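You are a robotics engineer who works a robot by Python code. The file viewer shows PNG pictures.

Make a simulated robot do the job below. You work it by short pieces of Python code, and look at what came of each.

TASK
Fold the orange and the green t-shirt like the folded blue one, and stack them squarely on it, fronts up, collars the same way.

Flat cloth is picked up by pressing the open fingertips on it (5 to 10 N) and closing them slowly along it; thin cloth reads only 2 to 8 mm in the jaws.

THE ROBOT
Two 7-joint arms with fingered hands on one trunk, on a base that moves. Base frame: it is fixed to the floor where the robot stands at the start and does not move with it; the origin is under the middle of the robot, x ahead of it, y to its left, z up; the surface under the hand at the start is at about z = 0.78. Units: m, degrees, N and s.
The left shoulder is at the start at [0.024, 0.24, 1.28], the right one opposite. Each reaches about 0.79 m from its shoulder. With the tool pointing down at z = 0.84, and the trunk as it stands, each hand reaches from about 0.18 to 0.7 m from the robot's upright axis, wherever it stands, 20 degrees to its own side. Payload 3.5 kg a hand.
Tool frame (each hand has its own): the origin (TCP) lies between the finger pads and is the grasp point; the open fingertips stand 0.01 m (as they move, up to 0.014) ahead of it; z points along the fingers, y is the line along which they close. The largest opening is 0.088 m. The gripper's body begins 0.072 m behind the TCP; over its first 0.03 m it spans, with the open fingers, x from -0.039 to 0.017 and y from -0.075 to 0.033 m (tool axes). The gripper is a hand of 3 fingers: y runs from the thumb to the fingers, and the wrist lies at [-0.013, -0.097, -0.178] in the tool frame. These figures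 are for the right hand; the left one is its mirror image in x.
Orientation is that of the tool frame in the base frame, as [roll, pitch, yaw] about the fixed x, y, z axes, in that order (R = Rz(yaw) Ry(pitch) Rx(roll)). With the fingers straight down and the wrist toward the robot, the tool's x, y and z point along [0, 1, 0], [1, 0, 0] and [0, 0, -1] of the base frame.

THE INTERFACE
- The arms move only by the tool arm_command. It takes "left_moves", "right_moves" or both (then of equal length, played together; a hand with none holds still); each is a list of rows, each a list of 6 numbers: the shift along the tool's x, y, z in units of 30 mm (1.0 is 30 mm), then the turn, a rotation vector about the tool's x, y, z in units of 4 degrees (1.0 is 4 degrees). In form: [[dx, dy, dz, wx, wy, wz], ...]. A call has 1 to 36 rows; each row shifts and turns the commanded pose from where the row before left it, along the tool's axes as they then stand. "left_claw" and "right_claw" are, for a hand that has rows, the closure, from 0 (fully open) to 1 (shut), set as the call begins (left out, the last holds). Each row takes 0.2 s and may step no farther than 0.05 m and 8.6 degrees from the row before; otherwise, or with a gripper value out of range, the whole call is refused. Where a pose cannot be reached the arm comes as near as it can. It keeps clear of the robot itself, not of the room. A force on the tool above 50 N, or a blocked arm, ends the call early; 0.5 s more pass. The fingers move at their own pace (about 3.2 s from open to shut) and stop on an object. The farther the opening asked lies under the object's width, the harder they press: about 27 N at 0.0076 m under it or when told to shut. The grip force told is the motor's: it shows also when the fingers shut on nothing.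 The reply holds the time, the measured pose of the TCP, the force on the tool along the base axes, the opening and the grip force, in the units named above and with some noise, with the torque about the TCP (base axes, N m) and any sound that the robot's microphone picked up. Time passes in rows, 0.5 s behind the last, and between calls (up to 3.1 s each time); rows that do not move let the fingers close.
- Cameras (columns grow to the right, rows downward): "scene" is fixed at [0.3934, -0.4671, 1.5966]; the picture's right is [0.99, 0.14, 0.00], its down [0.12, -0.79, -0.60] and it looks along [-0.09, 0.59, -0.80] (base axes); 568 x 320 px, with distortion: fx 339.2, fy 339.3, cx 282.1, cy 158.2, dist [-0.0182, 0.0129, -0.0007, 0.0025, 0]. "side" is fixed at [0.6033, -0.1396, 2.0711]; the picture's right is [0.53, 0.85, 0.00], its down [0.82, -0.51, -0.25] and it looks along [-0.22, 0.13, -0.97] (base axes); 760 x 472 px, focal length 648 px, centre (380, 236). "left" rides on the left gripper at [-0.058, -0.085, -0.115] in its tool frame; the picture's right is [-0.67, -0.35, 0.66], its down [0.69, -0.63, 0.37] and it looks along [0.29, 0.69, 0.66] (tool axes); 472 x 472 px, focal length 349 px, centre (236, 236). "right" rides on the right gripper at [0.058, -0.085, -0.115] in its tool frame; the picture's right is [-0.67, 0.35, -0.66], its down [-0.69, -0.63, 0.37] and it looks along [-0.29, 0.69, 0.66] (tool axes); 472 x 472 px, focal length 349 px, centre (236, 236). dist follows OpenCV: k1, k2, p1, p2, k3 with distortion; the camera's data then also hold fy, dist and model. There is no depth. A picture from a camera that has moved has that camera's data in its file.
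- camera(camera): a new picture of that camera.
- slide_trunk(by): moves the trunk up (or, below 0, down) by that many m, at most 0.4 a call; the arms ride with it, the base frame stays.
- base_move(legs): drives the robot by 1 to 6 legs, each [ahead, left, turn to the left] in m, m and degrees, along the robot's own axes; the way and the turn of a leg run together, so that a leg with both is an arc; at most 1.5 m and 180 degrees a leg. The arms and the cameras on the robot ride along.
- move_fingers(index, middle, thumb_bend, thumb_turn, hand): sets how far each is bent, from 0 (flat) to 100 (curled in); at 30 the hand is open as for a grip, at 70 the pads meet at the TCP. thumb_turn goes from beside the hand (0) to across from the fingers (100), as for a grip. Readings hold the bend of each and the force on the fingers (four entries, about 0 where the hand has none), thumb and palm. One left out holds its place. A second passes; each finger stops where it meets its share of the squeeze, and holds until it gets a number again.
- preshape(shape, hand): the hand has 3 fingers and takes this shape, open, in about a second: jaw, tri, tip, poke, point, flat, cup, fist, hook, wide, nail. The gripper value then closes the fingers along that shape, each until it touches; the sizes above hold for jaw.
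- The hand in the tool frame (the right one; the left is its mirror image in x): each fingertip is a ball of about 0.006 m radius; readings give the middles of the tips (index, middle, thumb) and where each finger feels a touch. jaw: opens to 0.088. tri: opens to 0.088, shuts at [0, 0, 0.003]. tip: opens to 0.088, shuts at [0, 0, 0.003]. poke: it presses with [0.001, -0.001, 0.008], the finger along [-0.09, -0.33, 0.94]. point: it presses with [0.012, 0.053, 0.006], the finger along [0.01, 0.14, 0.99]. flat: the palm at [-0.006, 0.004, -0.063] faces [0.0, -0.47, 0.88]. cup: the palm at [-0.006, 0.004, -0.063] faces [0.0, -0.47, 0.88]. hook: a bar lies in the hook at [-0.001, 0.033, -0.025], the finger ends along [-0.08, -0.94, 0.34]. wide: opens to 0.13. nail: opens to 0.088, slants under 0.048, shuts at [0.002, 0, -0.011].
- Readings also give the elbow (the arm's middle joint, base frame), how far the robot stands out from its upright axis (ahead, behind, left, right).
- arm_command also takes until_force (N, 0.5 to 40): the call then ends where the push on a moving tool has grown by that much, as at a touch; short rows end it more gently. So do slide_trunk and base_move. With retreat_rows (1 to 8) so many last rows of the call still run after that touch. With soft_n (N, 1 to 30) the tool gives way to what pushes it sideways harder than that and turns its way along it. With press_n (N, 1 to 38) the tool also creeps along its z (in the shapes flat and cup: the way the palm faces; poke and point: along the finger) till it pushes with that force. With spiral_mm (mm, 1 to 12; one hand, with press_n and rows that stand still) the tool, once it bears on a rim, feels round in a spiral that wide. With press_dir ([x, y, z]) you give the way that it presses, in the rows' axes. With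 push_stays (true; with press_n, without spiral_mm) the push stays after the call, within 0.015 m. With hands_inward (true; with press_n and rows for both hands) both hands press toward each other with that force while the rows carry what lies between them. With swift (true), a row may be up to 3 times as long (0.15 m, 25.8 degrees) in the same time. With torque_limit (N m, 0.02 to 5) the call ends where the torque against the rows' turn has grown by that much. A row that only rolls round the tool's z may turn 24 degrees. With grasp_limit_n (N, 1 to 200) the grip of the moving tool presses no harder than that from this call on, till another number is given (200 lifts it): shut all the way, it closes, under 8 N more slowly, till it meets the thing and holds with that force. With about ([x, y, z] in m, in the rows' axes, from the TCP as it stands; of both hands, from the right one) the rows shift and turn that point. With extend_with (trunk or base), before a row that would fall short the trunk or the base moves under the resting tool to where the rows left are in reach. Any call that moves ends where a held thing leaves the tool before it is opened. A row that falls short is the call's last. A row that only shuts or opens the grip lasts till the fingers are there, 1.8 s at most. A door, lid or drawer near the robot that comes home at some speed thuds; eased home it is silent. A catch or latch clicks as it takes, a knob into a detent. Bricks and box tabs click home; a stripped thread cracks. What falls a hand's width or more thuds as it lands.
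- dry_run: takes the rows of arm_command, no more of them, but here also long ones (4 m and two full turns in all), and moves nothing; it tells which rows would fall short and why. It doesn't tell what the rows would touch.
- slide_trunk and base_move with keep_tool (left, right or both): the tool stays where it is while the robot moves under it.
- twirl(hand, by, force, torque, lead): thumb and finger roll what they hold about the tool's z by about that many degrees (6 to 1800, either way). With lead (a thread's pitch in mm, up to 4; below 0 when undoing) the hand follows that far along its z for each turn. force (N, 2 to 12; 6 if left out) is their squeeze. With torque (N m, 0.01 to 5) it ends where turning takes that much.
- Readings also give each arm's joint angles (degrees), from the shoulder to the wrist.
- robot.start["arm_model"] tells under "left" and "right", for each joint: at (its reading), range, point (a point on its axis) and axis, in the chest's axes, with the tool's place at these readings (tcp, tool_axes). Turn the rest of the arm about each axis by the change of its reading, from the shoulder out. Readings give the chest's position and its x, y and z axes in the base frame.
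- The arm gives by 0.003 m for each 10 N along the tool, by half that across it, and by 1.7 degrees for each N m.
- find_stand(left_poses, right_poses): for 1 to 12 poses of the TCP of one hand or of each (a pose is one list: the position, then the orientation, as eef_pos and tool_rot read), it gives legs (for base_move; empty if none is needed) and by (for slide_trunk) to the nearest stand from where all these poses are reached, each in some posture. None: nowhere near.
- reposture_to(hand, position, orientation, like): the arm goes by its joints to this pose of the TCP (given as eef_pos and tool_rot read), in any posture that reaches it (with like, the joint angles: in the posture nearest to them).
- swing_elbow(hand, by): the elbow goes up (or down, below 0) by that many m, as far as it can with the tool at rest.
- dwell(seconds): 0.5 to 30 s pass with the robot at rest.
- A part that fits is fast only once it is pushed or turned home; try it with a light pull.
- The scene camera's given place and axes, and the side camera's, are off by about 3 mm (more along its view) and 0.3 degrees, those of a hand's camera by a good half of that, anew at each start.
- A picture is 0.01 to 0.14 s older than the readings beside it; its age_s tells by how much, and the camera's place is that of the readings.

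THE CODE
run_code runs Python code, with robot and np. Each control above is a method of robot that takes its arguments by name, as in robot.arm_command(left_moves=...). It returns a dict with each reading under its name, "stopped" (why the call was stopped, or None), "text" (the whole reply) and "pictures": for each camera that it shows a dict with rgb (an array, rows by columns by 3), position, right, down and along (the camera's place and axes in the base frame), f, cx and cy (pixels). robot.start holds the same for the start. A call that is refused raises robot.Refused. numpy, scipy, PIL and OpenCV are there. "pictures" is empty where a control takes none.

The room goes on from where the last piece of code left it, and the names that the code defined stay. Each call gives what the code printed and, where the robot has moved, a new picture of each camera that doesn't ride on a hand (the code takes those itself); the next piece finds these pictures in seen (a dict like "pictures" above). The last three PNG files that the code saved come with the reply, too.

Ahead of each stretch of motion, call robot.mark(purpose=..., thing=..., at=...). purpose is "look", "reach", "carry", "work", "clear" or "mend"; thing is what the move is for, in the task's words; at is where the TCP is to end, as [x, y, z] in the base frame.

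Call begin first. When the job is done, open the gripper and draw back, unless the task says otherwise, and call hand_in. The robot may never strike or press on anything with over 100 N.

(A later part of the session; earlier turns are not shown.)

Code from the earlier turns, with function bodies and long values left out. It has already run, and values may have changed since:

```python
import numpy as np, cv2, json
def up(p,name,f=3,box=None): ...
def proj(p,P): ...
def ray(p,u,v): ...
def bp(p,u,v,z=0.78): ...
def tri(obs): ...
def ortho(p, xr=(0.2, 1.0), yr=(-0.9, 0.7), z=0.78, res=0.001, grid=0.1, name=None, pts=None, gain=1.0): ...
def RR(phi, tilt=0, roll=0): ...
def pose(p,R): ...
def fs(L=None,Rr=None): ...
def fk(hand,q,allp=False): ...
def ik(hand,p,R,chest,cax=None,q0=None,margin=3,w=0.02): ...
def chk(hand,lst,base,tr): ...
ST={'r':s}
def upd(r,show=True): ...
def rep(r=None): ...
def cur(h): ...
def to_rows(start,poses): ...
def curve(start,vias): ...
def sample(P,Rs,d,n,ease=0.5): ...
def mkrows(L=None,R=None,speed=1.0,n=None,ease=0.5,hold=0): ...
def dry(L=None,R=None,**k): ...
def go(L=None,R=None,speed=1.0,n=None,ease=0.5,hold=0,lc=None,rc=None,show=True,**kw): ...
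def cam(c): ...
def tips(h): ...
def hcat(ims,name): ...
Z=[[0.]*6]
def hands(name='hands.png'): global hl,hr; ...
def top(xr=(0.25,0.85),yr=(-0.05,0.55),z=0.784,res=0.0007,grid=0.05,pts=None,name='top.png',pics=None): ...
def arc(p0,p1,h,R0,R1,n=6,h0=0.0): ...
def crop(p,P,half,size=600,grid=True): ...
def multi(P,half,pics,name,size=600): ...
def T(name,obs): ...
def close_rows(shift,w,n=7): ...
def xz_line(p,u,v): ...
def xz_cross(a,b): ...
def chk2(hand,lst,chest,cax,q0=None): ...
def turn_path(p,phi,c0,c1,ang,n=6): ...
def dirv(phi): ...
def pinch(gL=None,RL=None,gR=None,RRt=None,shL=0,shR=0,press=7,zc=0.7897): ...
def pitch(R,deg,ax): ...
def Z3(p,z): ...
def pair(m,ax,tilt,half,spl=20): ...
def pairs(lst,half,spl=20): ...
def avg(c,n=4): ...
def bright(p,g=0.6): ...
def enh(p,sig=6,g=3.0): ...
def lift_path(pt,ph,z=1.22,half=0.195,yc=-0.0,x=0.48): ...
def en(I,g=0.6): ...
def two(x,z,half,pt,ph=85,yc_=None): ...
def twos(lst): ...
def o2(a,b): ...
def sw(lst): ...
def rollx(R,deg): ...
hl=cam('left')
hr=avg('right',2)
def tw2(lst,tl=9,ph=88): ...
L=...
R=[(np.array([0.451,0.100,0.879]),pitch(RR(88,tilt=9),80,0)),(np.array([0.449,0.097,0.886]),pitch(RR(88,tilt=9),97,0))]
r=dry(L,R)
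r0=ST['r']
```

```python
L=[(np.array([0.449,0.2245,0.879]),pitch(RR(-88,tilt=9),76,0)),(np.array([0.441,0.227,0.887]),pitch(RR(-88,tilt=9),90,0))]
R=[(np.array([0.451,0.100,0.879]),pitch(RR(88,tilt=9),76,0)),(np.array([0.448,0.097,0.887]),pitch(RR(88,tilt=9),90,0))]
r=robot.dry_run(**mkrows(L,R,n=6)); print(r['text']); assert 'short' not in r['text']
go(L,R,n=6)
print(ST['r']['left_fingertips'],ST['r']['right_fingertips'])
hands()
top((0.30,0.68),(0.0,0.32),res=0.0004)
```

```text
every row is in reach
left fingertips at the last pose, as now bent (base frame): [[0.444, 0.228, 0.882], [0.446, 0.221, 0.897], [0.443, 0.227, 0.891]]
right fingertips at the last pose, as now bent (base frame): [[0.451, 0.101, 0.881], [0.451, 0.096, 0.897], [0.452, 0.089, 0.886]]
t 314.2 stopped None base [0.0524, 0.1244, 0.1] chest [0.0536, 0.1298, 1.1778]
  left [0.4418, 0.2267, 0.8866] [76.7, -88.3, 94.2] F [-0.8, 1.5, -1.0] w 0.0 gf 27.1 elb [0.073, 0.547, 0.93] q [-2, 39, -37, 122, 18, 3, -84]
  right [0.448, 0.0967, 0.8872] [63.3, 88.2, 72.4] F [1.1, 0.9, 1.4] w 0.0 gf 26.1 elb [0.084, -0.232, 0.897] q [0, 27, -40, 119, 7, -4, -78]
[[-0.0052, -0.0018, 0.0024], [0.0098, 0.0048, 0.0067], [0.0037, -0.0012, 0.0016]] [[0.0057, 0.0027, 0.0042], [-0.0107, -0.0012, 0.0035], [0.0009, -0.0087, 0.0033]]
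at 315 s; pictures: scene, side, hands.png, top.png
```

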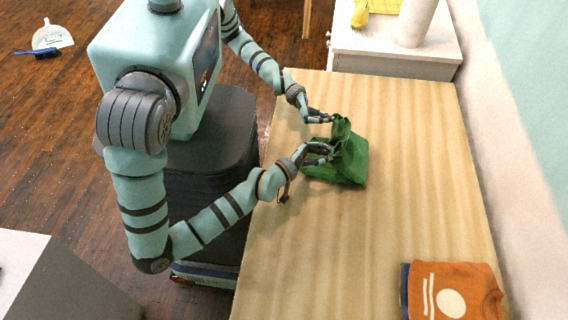

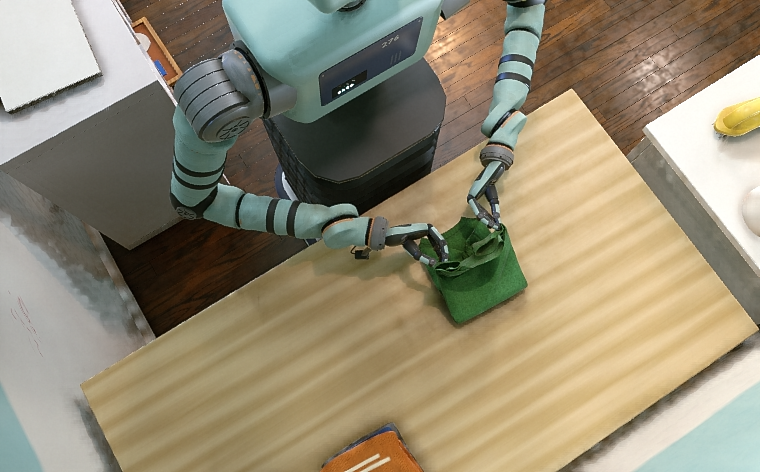

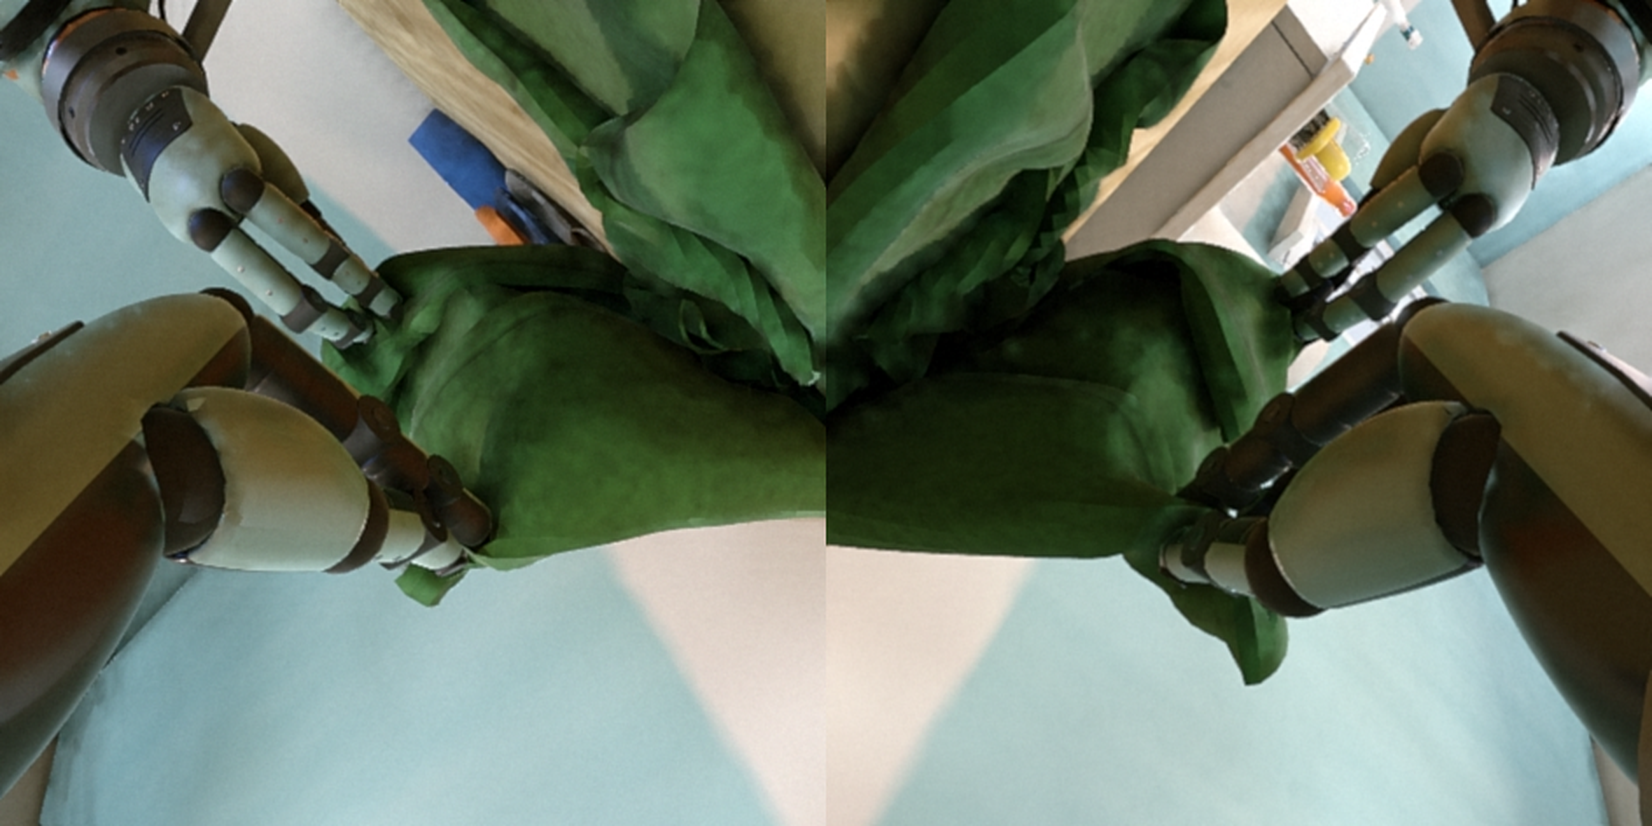

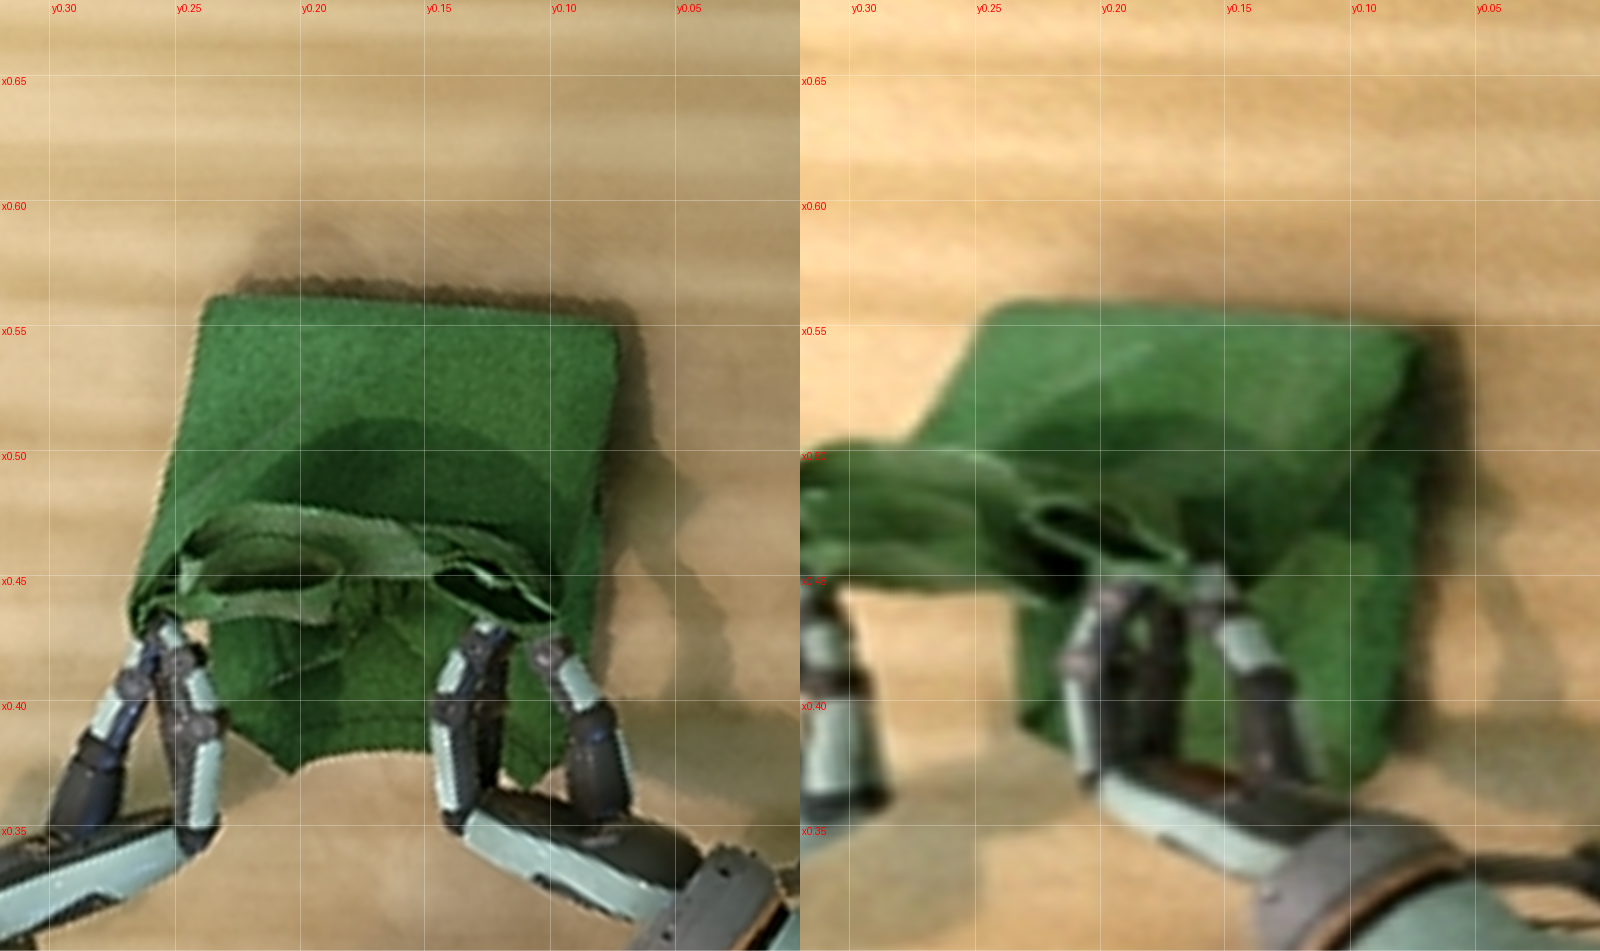

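```python
robot.mark(purpose='clear',thing='green t-shirt (hem)',at=[0.42,0.25,0.93])
r=upd(robot.arm_command(left_moves=Z*4,right_moves=Z*4,left_claw=0.66,right_claw=0.66),False)
print(r['left_fingertips'],r['right_fingertips'],r['stopped'])
hands()
top((0.30,0.68),(0.0,0.32),res=0.0004)
```

```text
[[-0.0057, 0.0203, 0.0026], [0.0089, 0.021, 0.0035], [-0.0004, -0.0224, 0.0012]] [[0.0047, 0.0217, 0.003], [-0.0088, 0.0209, 0.0047], [-0.0001, -0.022, 0.0036]] None
at 317 s; pictures: scene, side, hands.png, top.png
```

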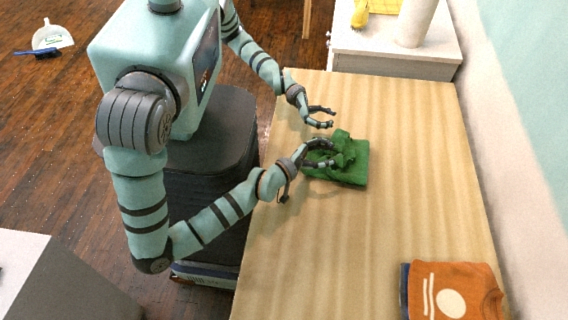

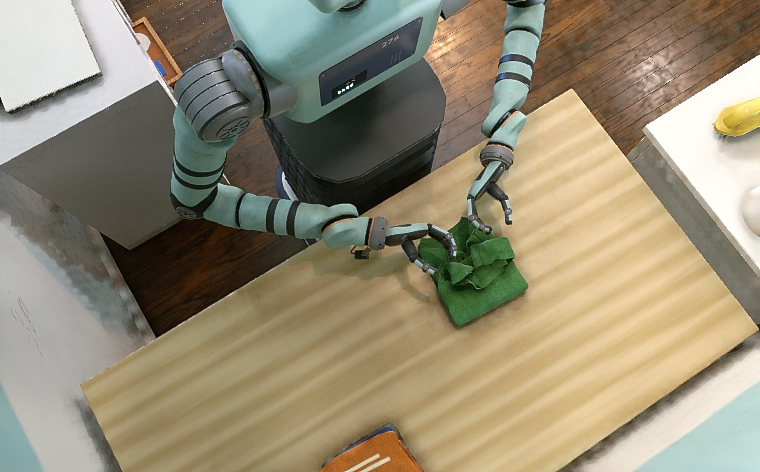

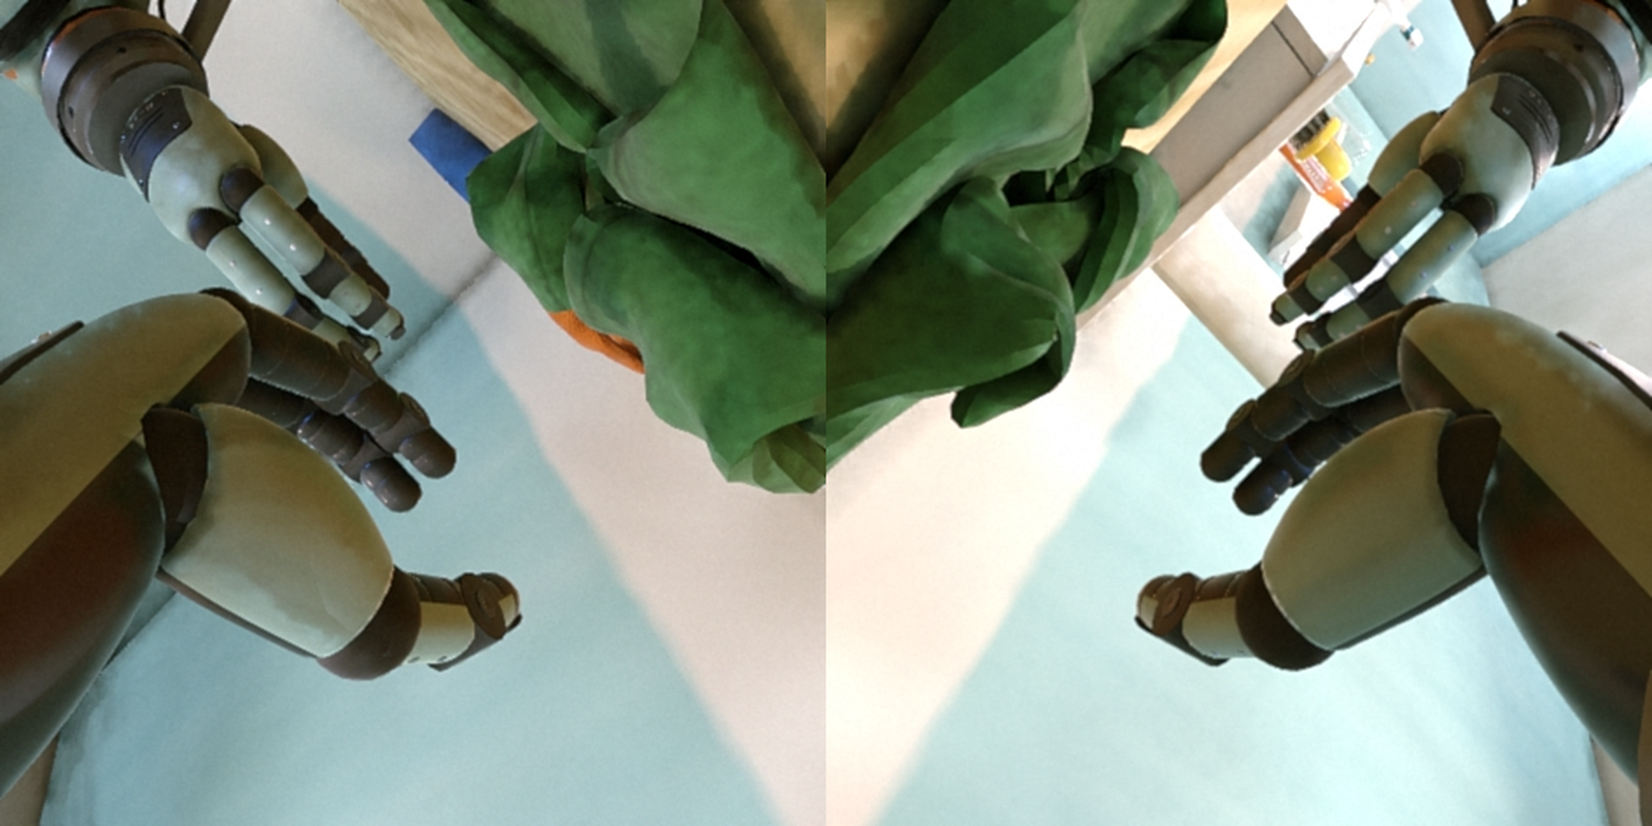

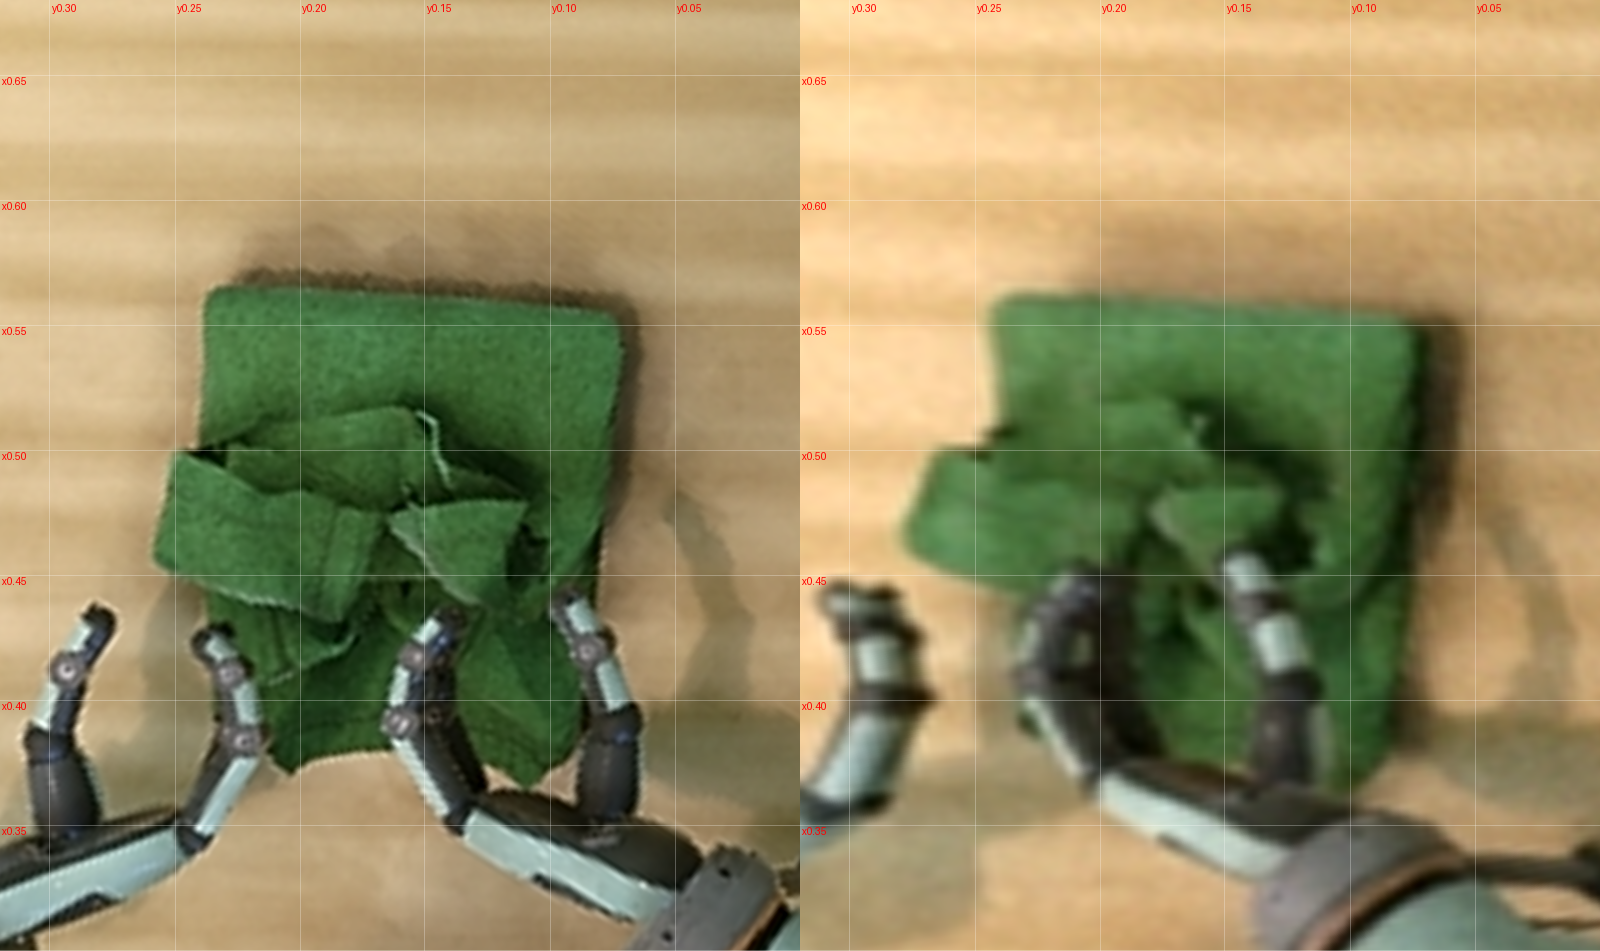

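```python
ax=-3.5; m=np.array([0.5515,0.154,0.0])
(pl,Rl),(pr,Rr)=pair(Z3(m,0.835),ax,-12,0.055)
L=[(np.array([0.455,0.232,0.912]),pitch(RR(-80,tilt=8),68,0)),(np.array([0.505,0.226,0.915]),pitch(RR(-55,tilt=3),30,0)),(np.array([0.555,0.214,0.875]),pitch(RR(-32),0,0)),(pl+[0.004,0,0],Rl)]
R=[(np.array([0.458,0.085,0.912]),pitch(RR(80,tilt=8),68,0)),(np.array([0.503,0.086,0.915]),pitch(RR(50,tilt=3),30,0)),(np.array([0.549,0.095,0.875]),pitch(RR(26),0,0)),(pr+[0.004,0,0],Rr)]
r=robot.dry_run(**mkrows(L,R)); print(r['text']); assert 'short' not in r['text']
robot.mark(purpose='reach',thing='green t-shirt (folded edge)',at=[float(pl[0]),float(pl[1]),0.7955])
go(L,R)
hands()
hcat([en(ortho(hl,(0.46,0.62),(0.13,0.29),0.795,0.0002,0.02,pts=tips('left')),0.8),en(ortho(hr,(0.46,0.62),(0.02,0.18),0.795,0.0002,0.02,pts=tips('right')),0.8)],'top.png')
```

```text
every row is in reach
left fingertips at the last pose, as now bent (base frame): [[0.575, 0.196, 0.828], [0.58, 0.209, 0.827], [0.538, 0.218, 0.837]]
right fingertips at the last pose, as now bent (base frame): [[0.569, 0.11, 0.828], [0.573, 0.096, 0.826], [0.53, 0.093, 0.836]]
t 321.2 stopped None base [0.0524, 0.1244, 0.1] chest [0.0562, 0.1297, 1.1777]
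  left [0.5588, 0.2089, 0.8351] [-168.7, 4.2, 66.8] F [-1.6, -0.1, 0.3] w 0.0312 gf 0.0 elb [0.283, 0.406, 0.937] q [38, 13, -22, 93, 59, -107, 47]
  right [0.5523, 0.0987, 0.8342] [-168.5, -4.3, 105.8] F [-1.6, 1.1, 1.5] w 0.0299 gf 0.0 elb [0.299, -0.133, 0.946] q [41, 13, -31, 92, 55, -106, 64]
at 321 s; pictures: scene, side, hands.png, top.png
```

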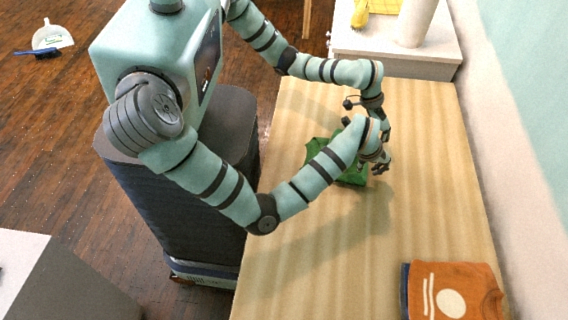

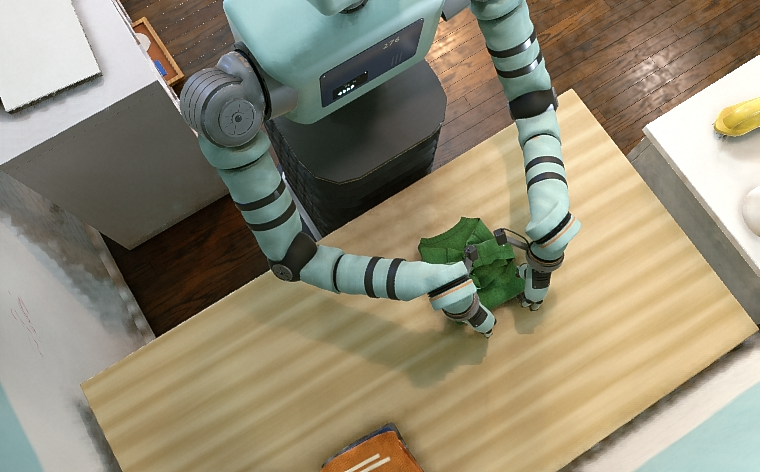

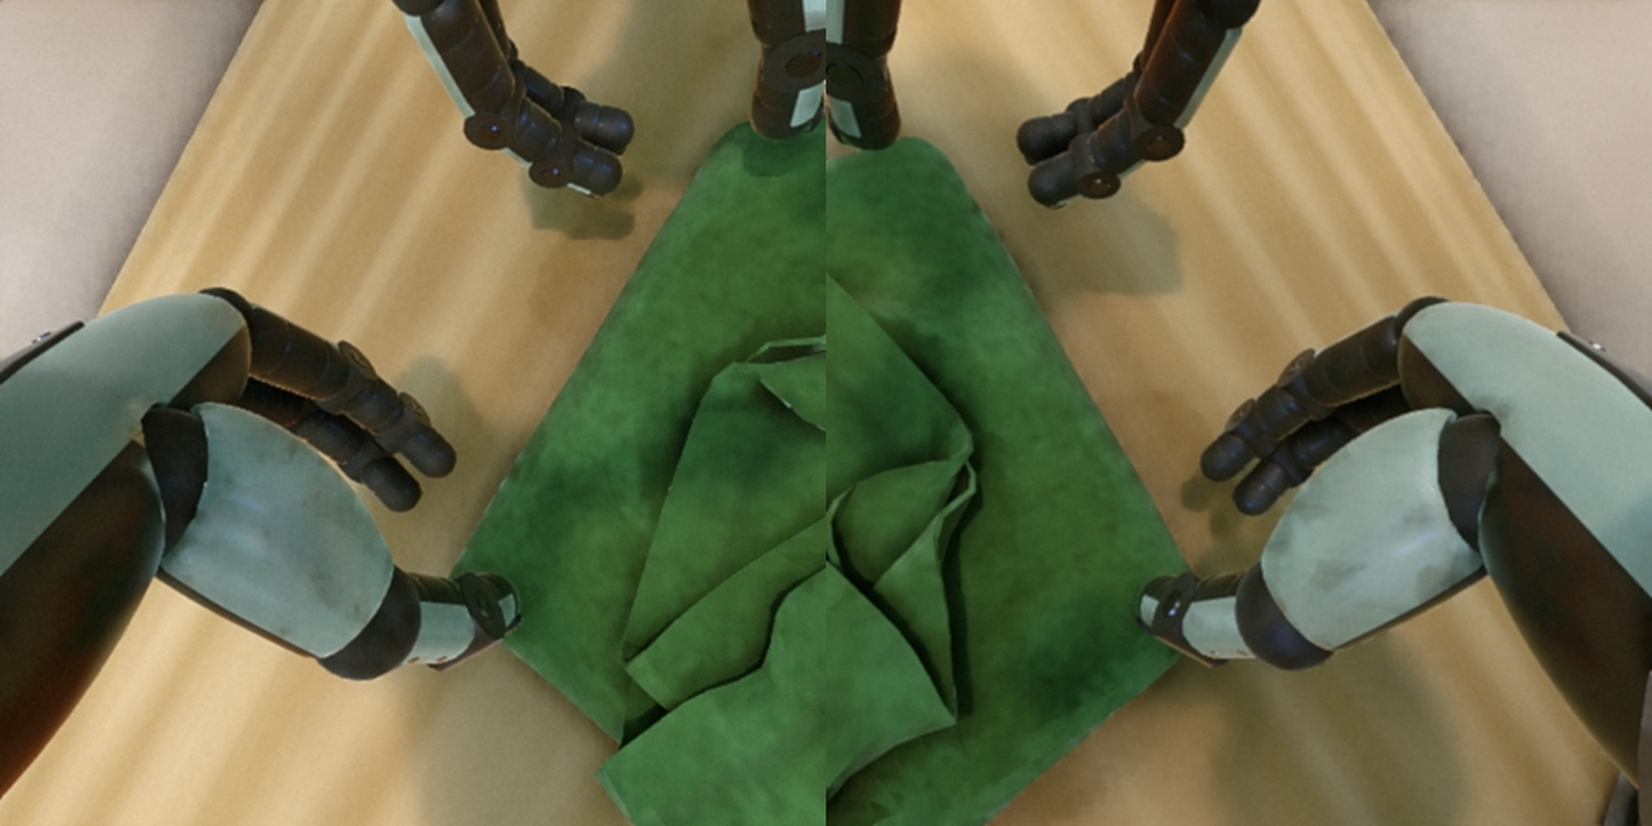

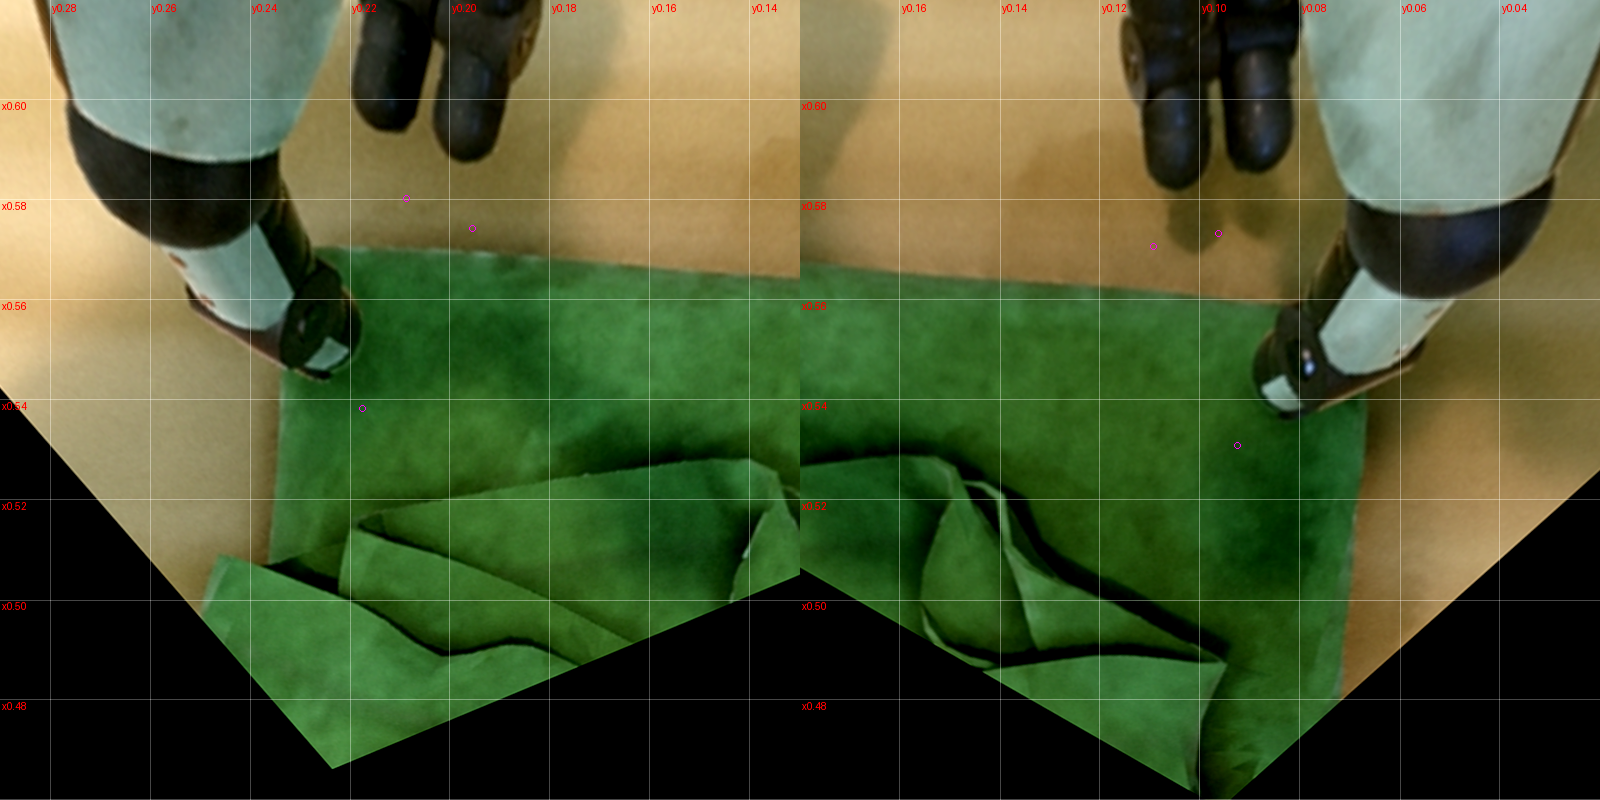

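```python
gl=np.array([0.5582,0.2075,0.795]); gr=np.array([0.549,0.0975,0.795])
go([(Z3(gl,0.808),Rl),(gl,Rl)],[(Z3(gr,0.808),Rr),(gr,Rr)],n=5,ease=1.0)
dl=Rl.inv().apply(-0.0125*dirv(ax-20))/6/0.03; dr=Rr.inv().apply(-0.0125*dirv(ax+20))/6/0.03
upd(robot.arm_command(left_moves=[[*dl,0,0,0]]*6+Z*2,right_moves=[[*dr,0,0,0]]*6+Z*2,left_claw=1,right_claw=1))
print(ST['r']['left_fingertips'],ST['r']['right_fingertips'])
hands()
```

```text
t 322.7 stopped None base [0.0524, 0.1244, 0.1] chest [0.0557, 0.1296, 1.1777]
  left [0.5578, 0.2077, 0.7953] [-168.7, 4.1, 66.8] F [-0.4, -1.7, 0.8] w 0.0307 gf 0.0 elb [0.273, 0.406, 0.93] q [36, 13, -24, 88, 54, -98, 42]
  right [0.5485, 0.0976, 0.7951] [-169.0, -4.2, 106.5] F [-1.4, 2.9, 0.8] w 0.0294 gf 0.1 elb [0.287, -0.137, 0.937] q [39, 13, -34, 88, 50, -97, 59]
t 324.9 stopped None base [0.0524, 0.1244, 0.1] chest [0.0551, 0.1296, 1.1777]
  left [0.5468, 0.2122, 0.7962] [-168.8, 4.1, 66.8] F [-0.1, -2.3, 3.0] w 0.0 gf 26.7 elb [0.264, 0.412, 0.925] q [34, 14, -24, 91, 54, -99, 43]
  right [0.5369, 0.0947, 0.7962] [-169.0, -4.2, 106.5] F [-0.8, 3.9, 1.0] w 0.0 gf 26.5 elb [0.279, -0.142, 0.932] q [37, 14, -34, 91, 50, -99, 60]
[[-0.0059, 0.0052, 0.0039], [0.0098, 0.0042, 0.0045], [-0.0029, -0.0098, 0.0029]] [[0.0062, 0.0052, 0.0026], [-0.0104, 0.0044, 0.0035], [0.0009, -0.0095, 0.0031]]
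at 326 s; pictures: scene, side, hands.png
```

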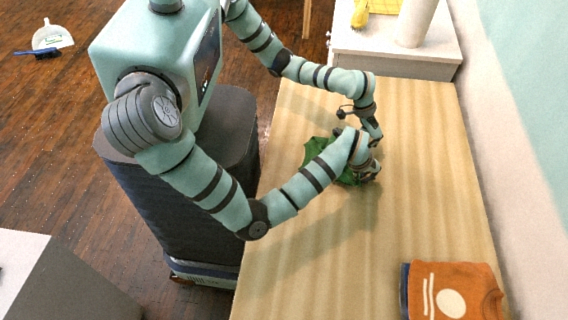

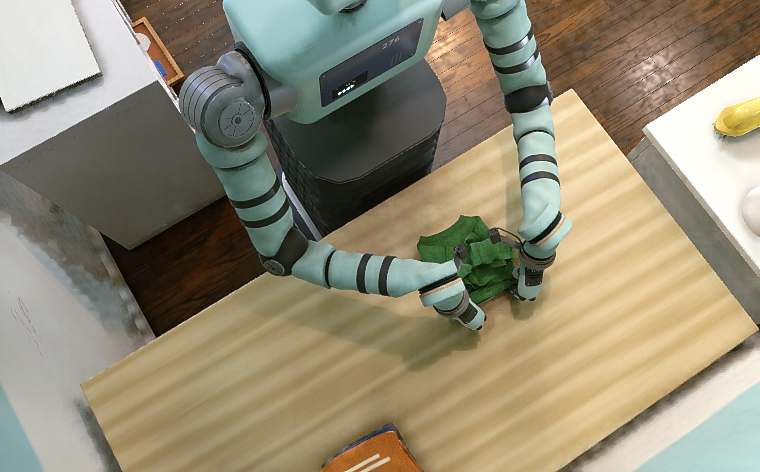

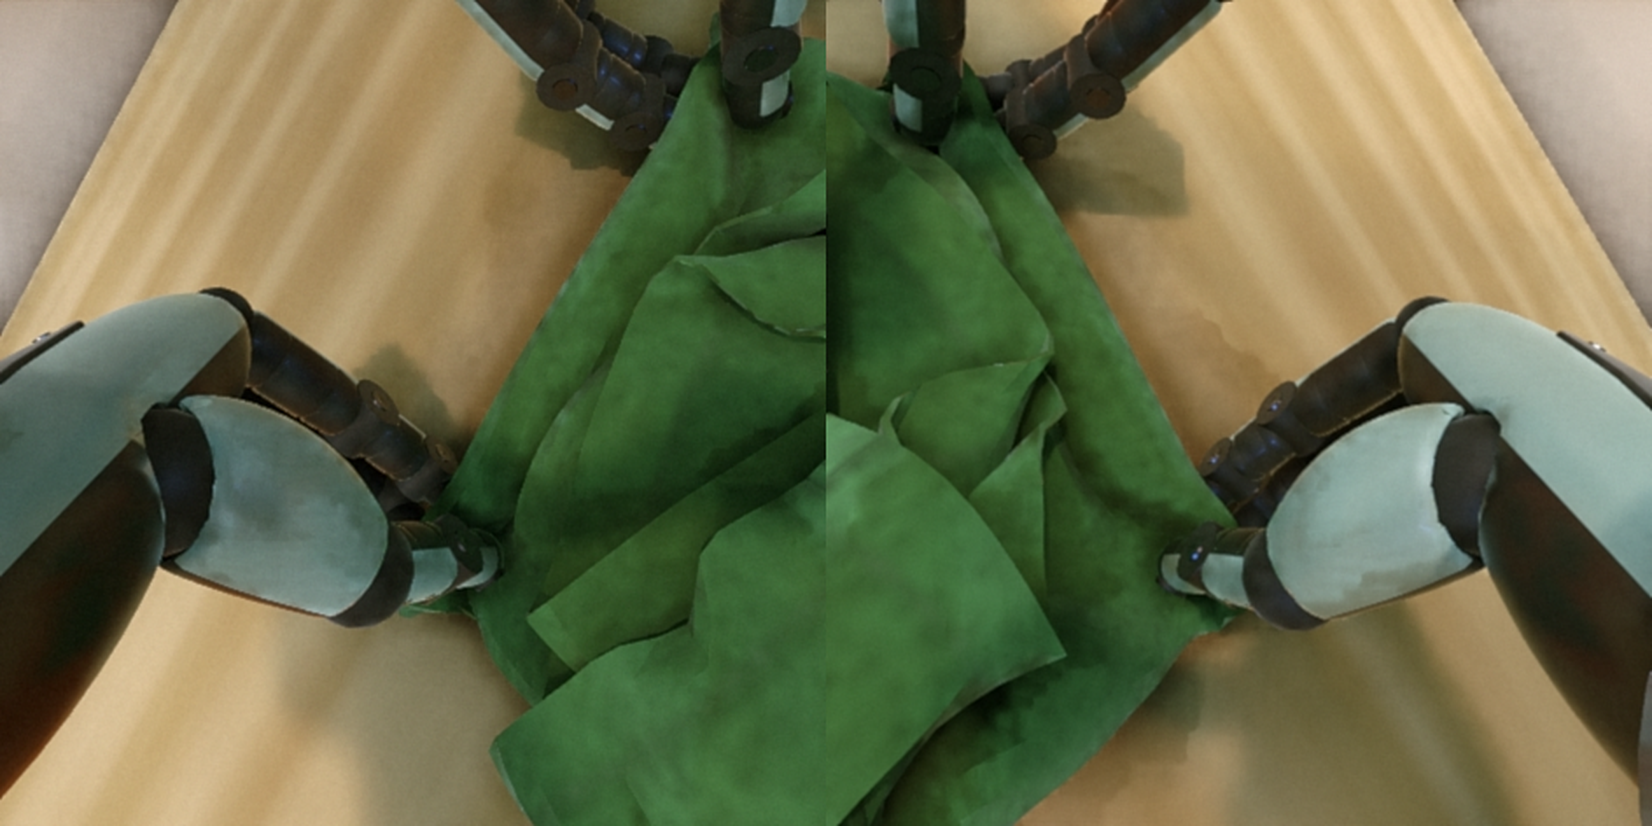

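```python
hs=0.0588
L,R=pairs([((0.535,0.1535,0.835),-4,0),((0.51,0.15,0.91),-3,20),((0.51,0.14,0.99),-1,40),((0.56,0.13,1.05),0,52)],hs)
r=robot.dry_run(**mkrows(L,R,speed=0.8)); print(r['text']); assert 'short' not in r['text']
robot.mark(purpose='carry',thing='green t-shirt',at=[0.66,-0.165,0.865])
go(L,R,speed=0.8)
hands()
sd,sc=avg('side',2),avg('scene',2)
hcat([en(crop(sd,(0.56,0.13,0.95),0.15,800),0.8),en(crop(sc,(0.56,0.13,0.95),0.16,800),0.9)],'m.png')
```

```text
every row is in reach
left fingertips at the last pose, as now bent (base frame): [[0.565, 0.181, 1.048], [0.567, 0.196, 1.051], [0.556, 0.19, 1.039]]
right fingertips at the last pose, as now bent (base frame): [[0.564, 0.078, 1.049], [0.567, 0.063, 1.051], [0.556, 0.068, 1.039]]
t 330.1 stopped None base [0.0524, 0.1244, 0.1] chest [0.0557, 0.1294, 1.1775]
  left [0.5613, 0.1877, 1.049] [130.0, -15.7, 77.6] F [-3.1, -1.1, 0.1] w 0.0 gf 26.5 elb [0.251, 0.431, 0.92] q [31, 18, -34, 128, 0, -77, 47]
  right [0.5607, 0.0714, 1.0494] [130.2, 15.9, 102.3] F [1.3, 1.6, 0.5] w 0.0 gf 27.3 elb [0.294, -0.221, 0.968] q [40, 31, -44, 129, 4, -86, 67]
at 332 s; pictures: scene, side, hands.png, m.png
```

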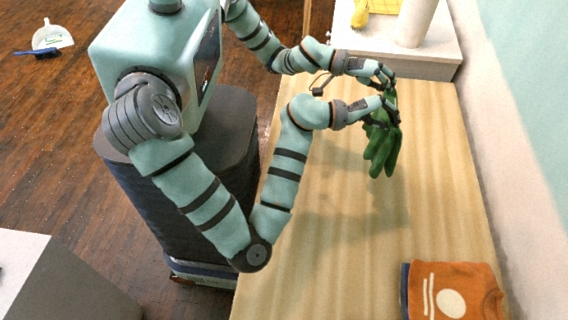

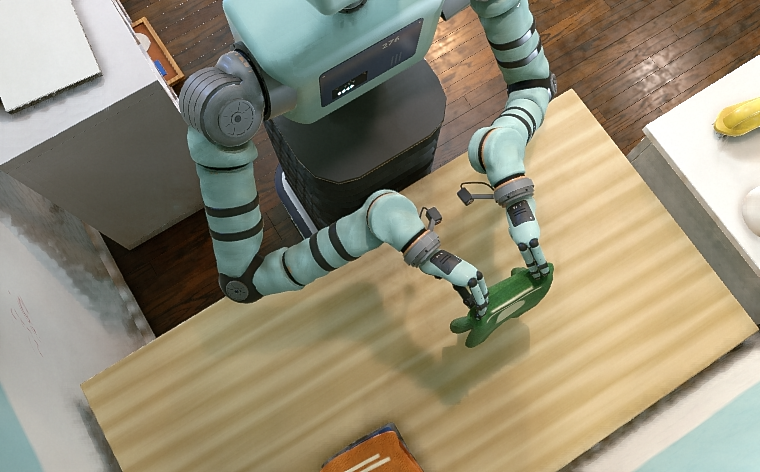

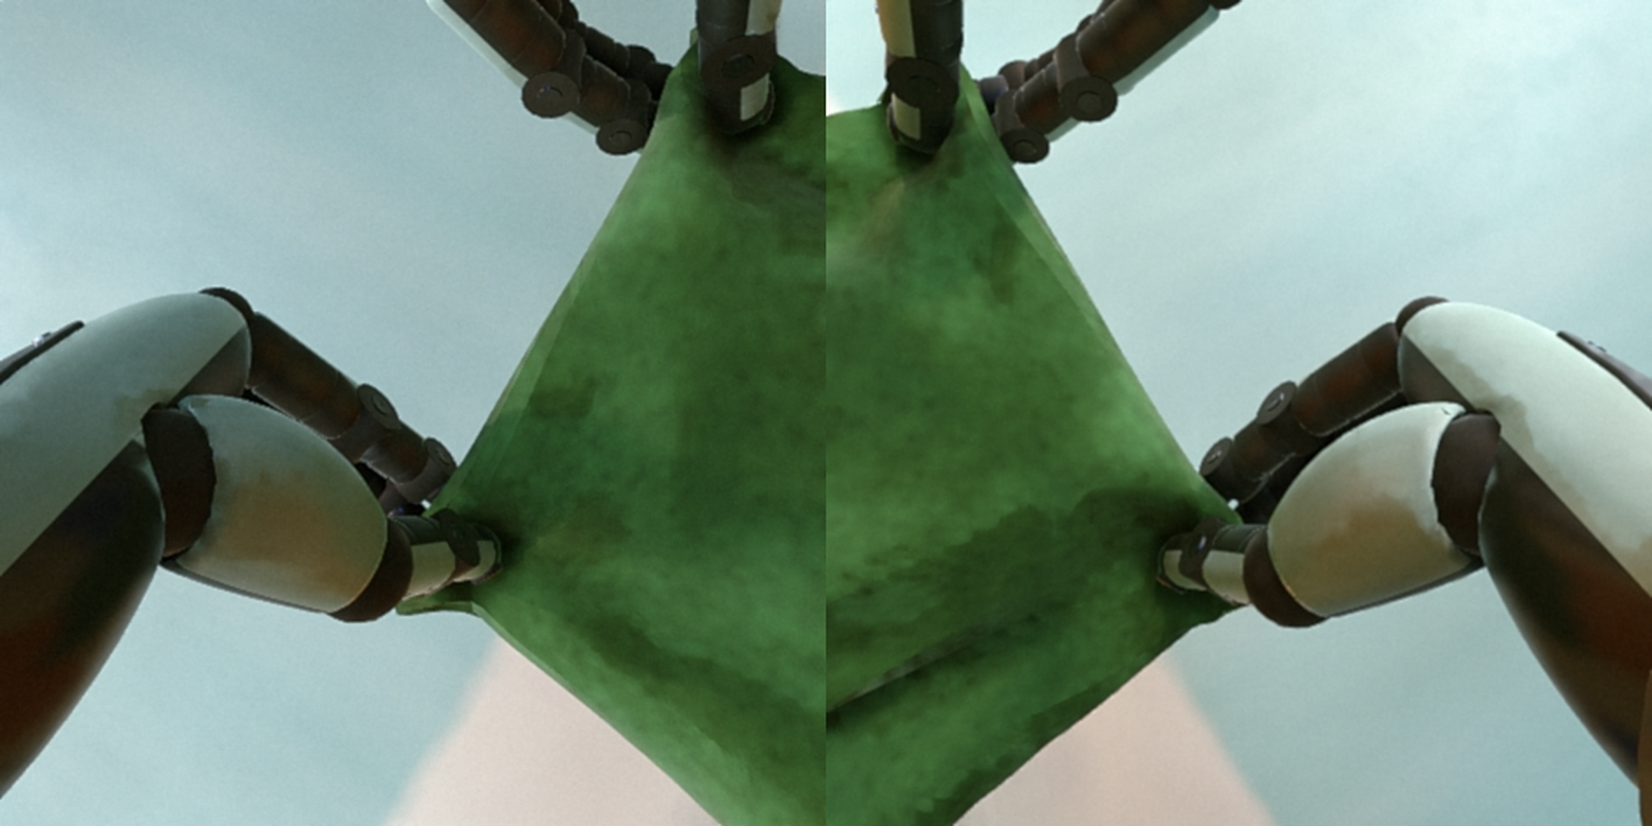

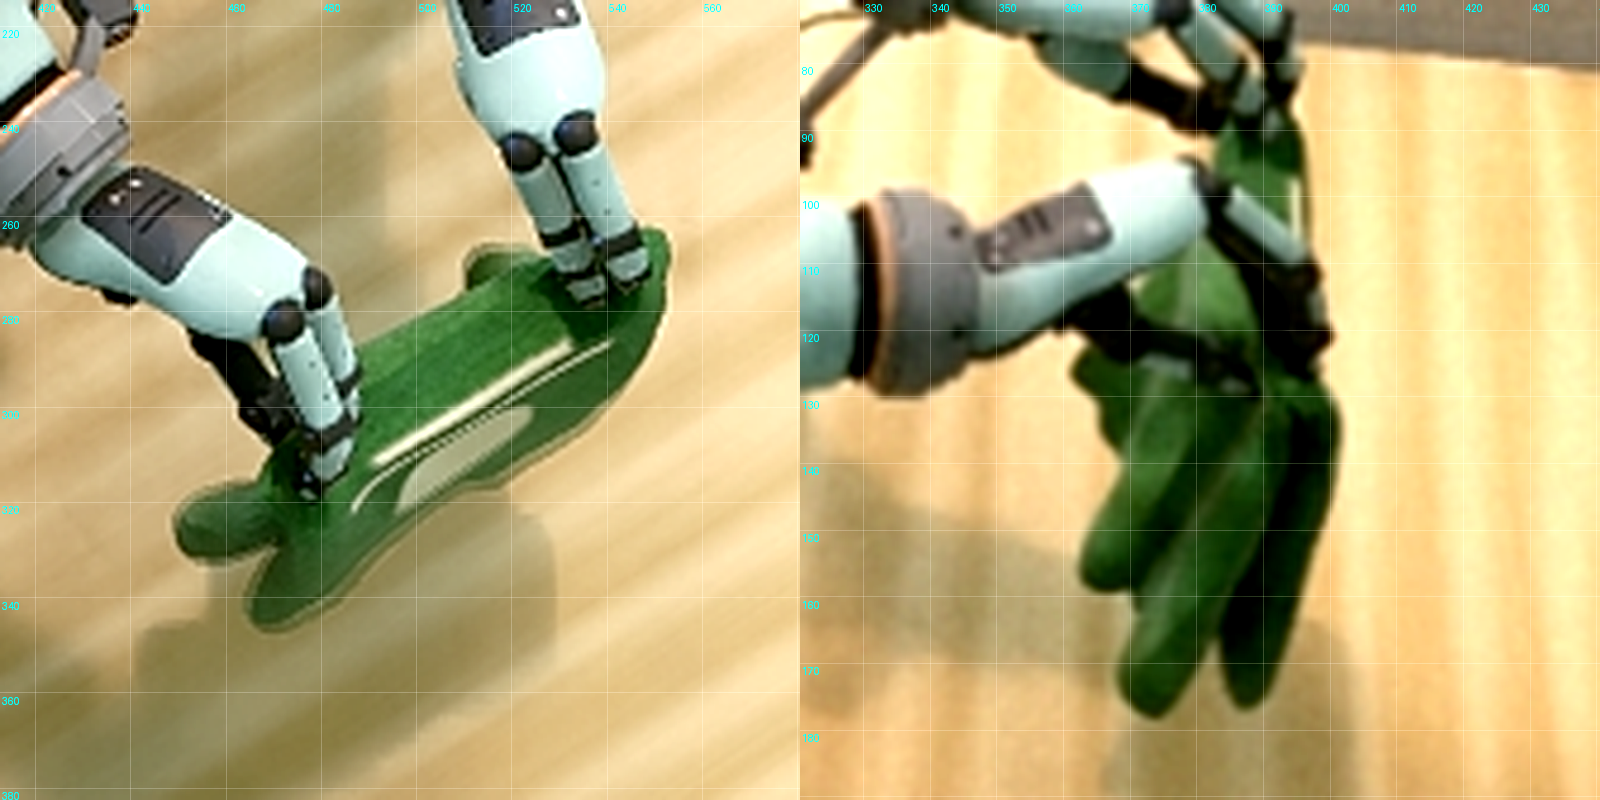

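```python
sd,sc=avg('side',6),avg('scene',6)
T('A',[(sd,468,345),(sc,388,175)])
T('B',[(sd,452,327),(sc,373,176)])
T('A2',[(sd,468,345),(sc,373,176)])
T('B2',[(sd,452,327),(sc,365,157)])
T('C',[(sd,512,268),(sc,362,125)])
hcat([en(crop(sd,(0.56,0.13,0.95),0.13,800),0.6),en(crop(sc,(0.56,0.13,0.95),0.14,800),0.6)],'m.png')
```

```text
A [0.5948 0.0561 0.8688] [[-0.2, -1.2], [0.8, 0.4]]
B [0.5541 0.0482 0.8694] [[-0.0, 0.2], [-0.1, -0.1]]
A2 [0.5798 0.0686 0.8293] [[-1.8, -9.6], [6.2, 3.1]]
B2 [0.5384 0.0446 0.9381] [[-2.5, -11.0], [7.5, 3.5]]
C [0.522  0.2    0.8926] [[-0.1, -0.5], [0.3, 0.1]]
at 332 s; pictures: m.png
```

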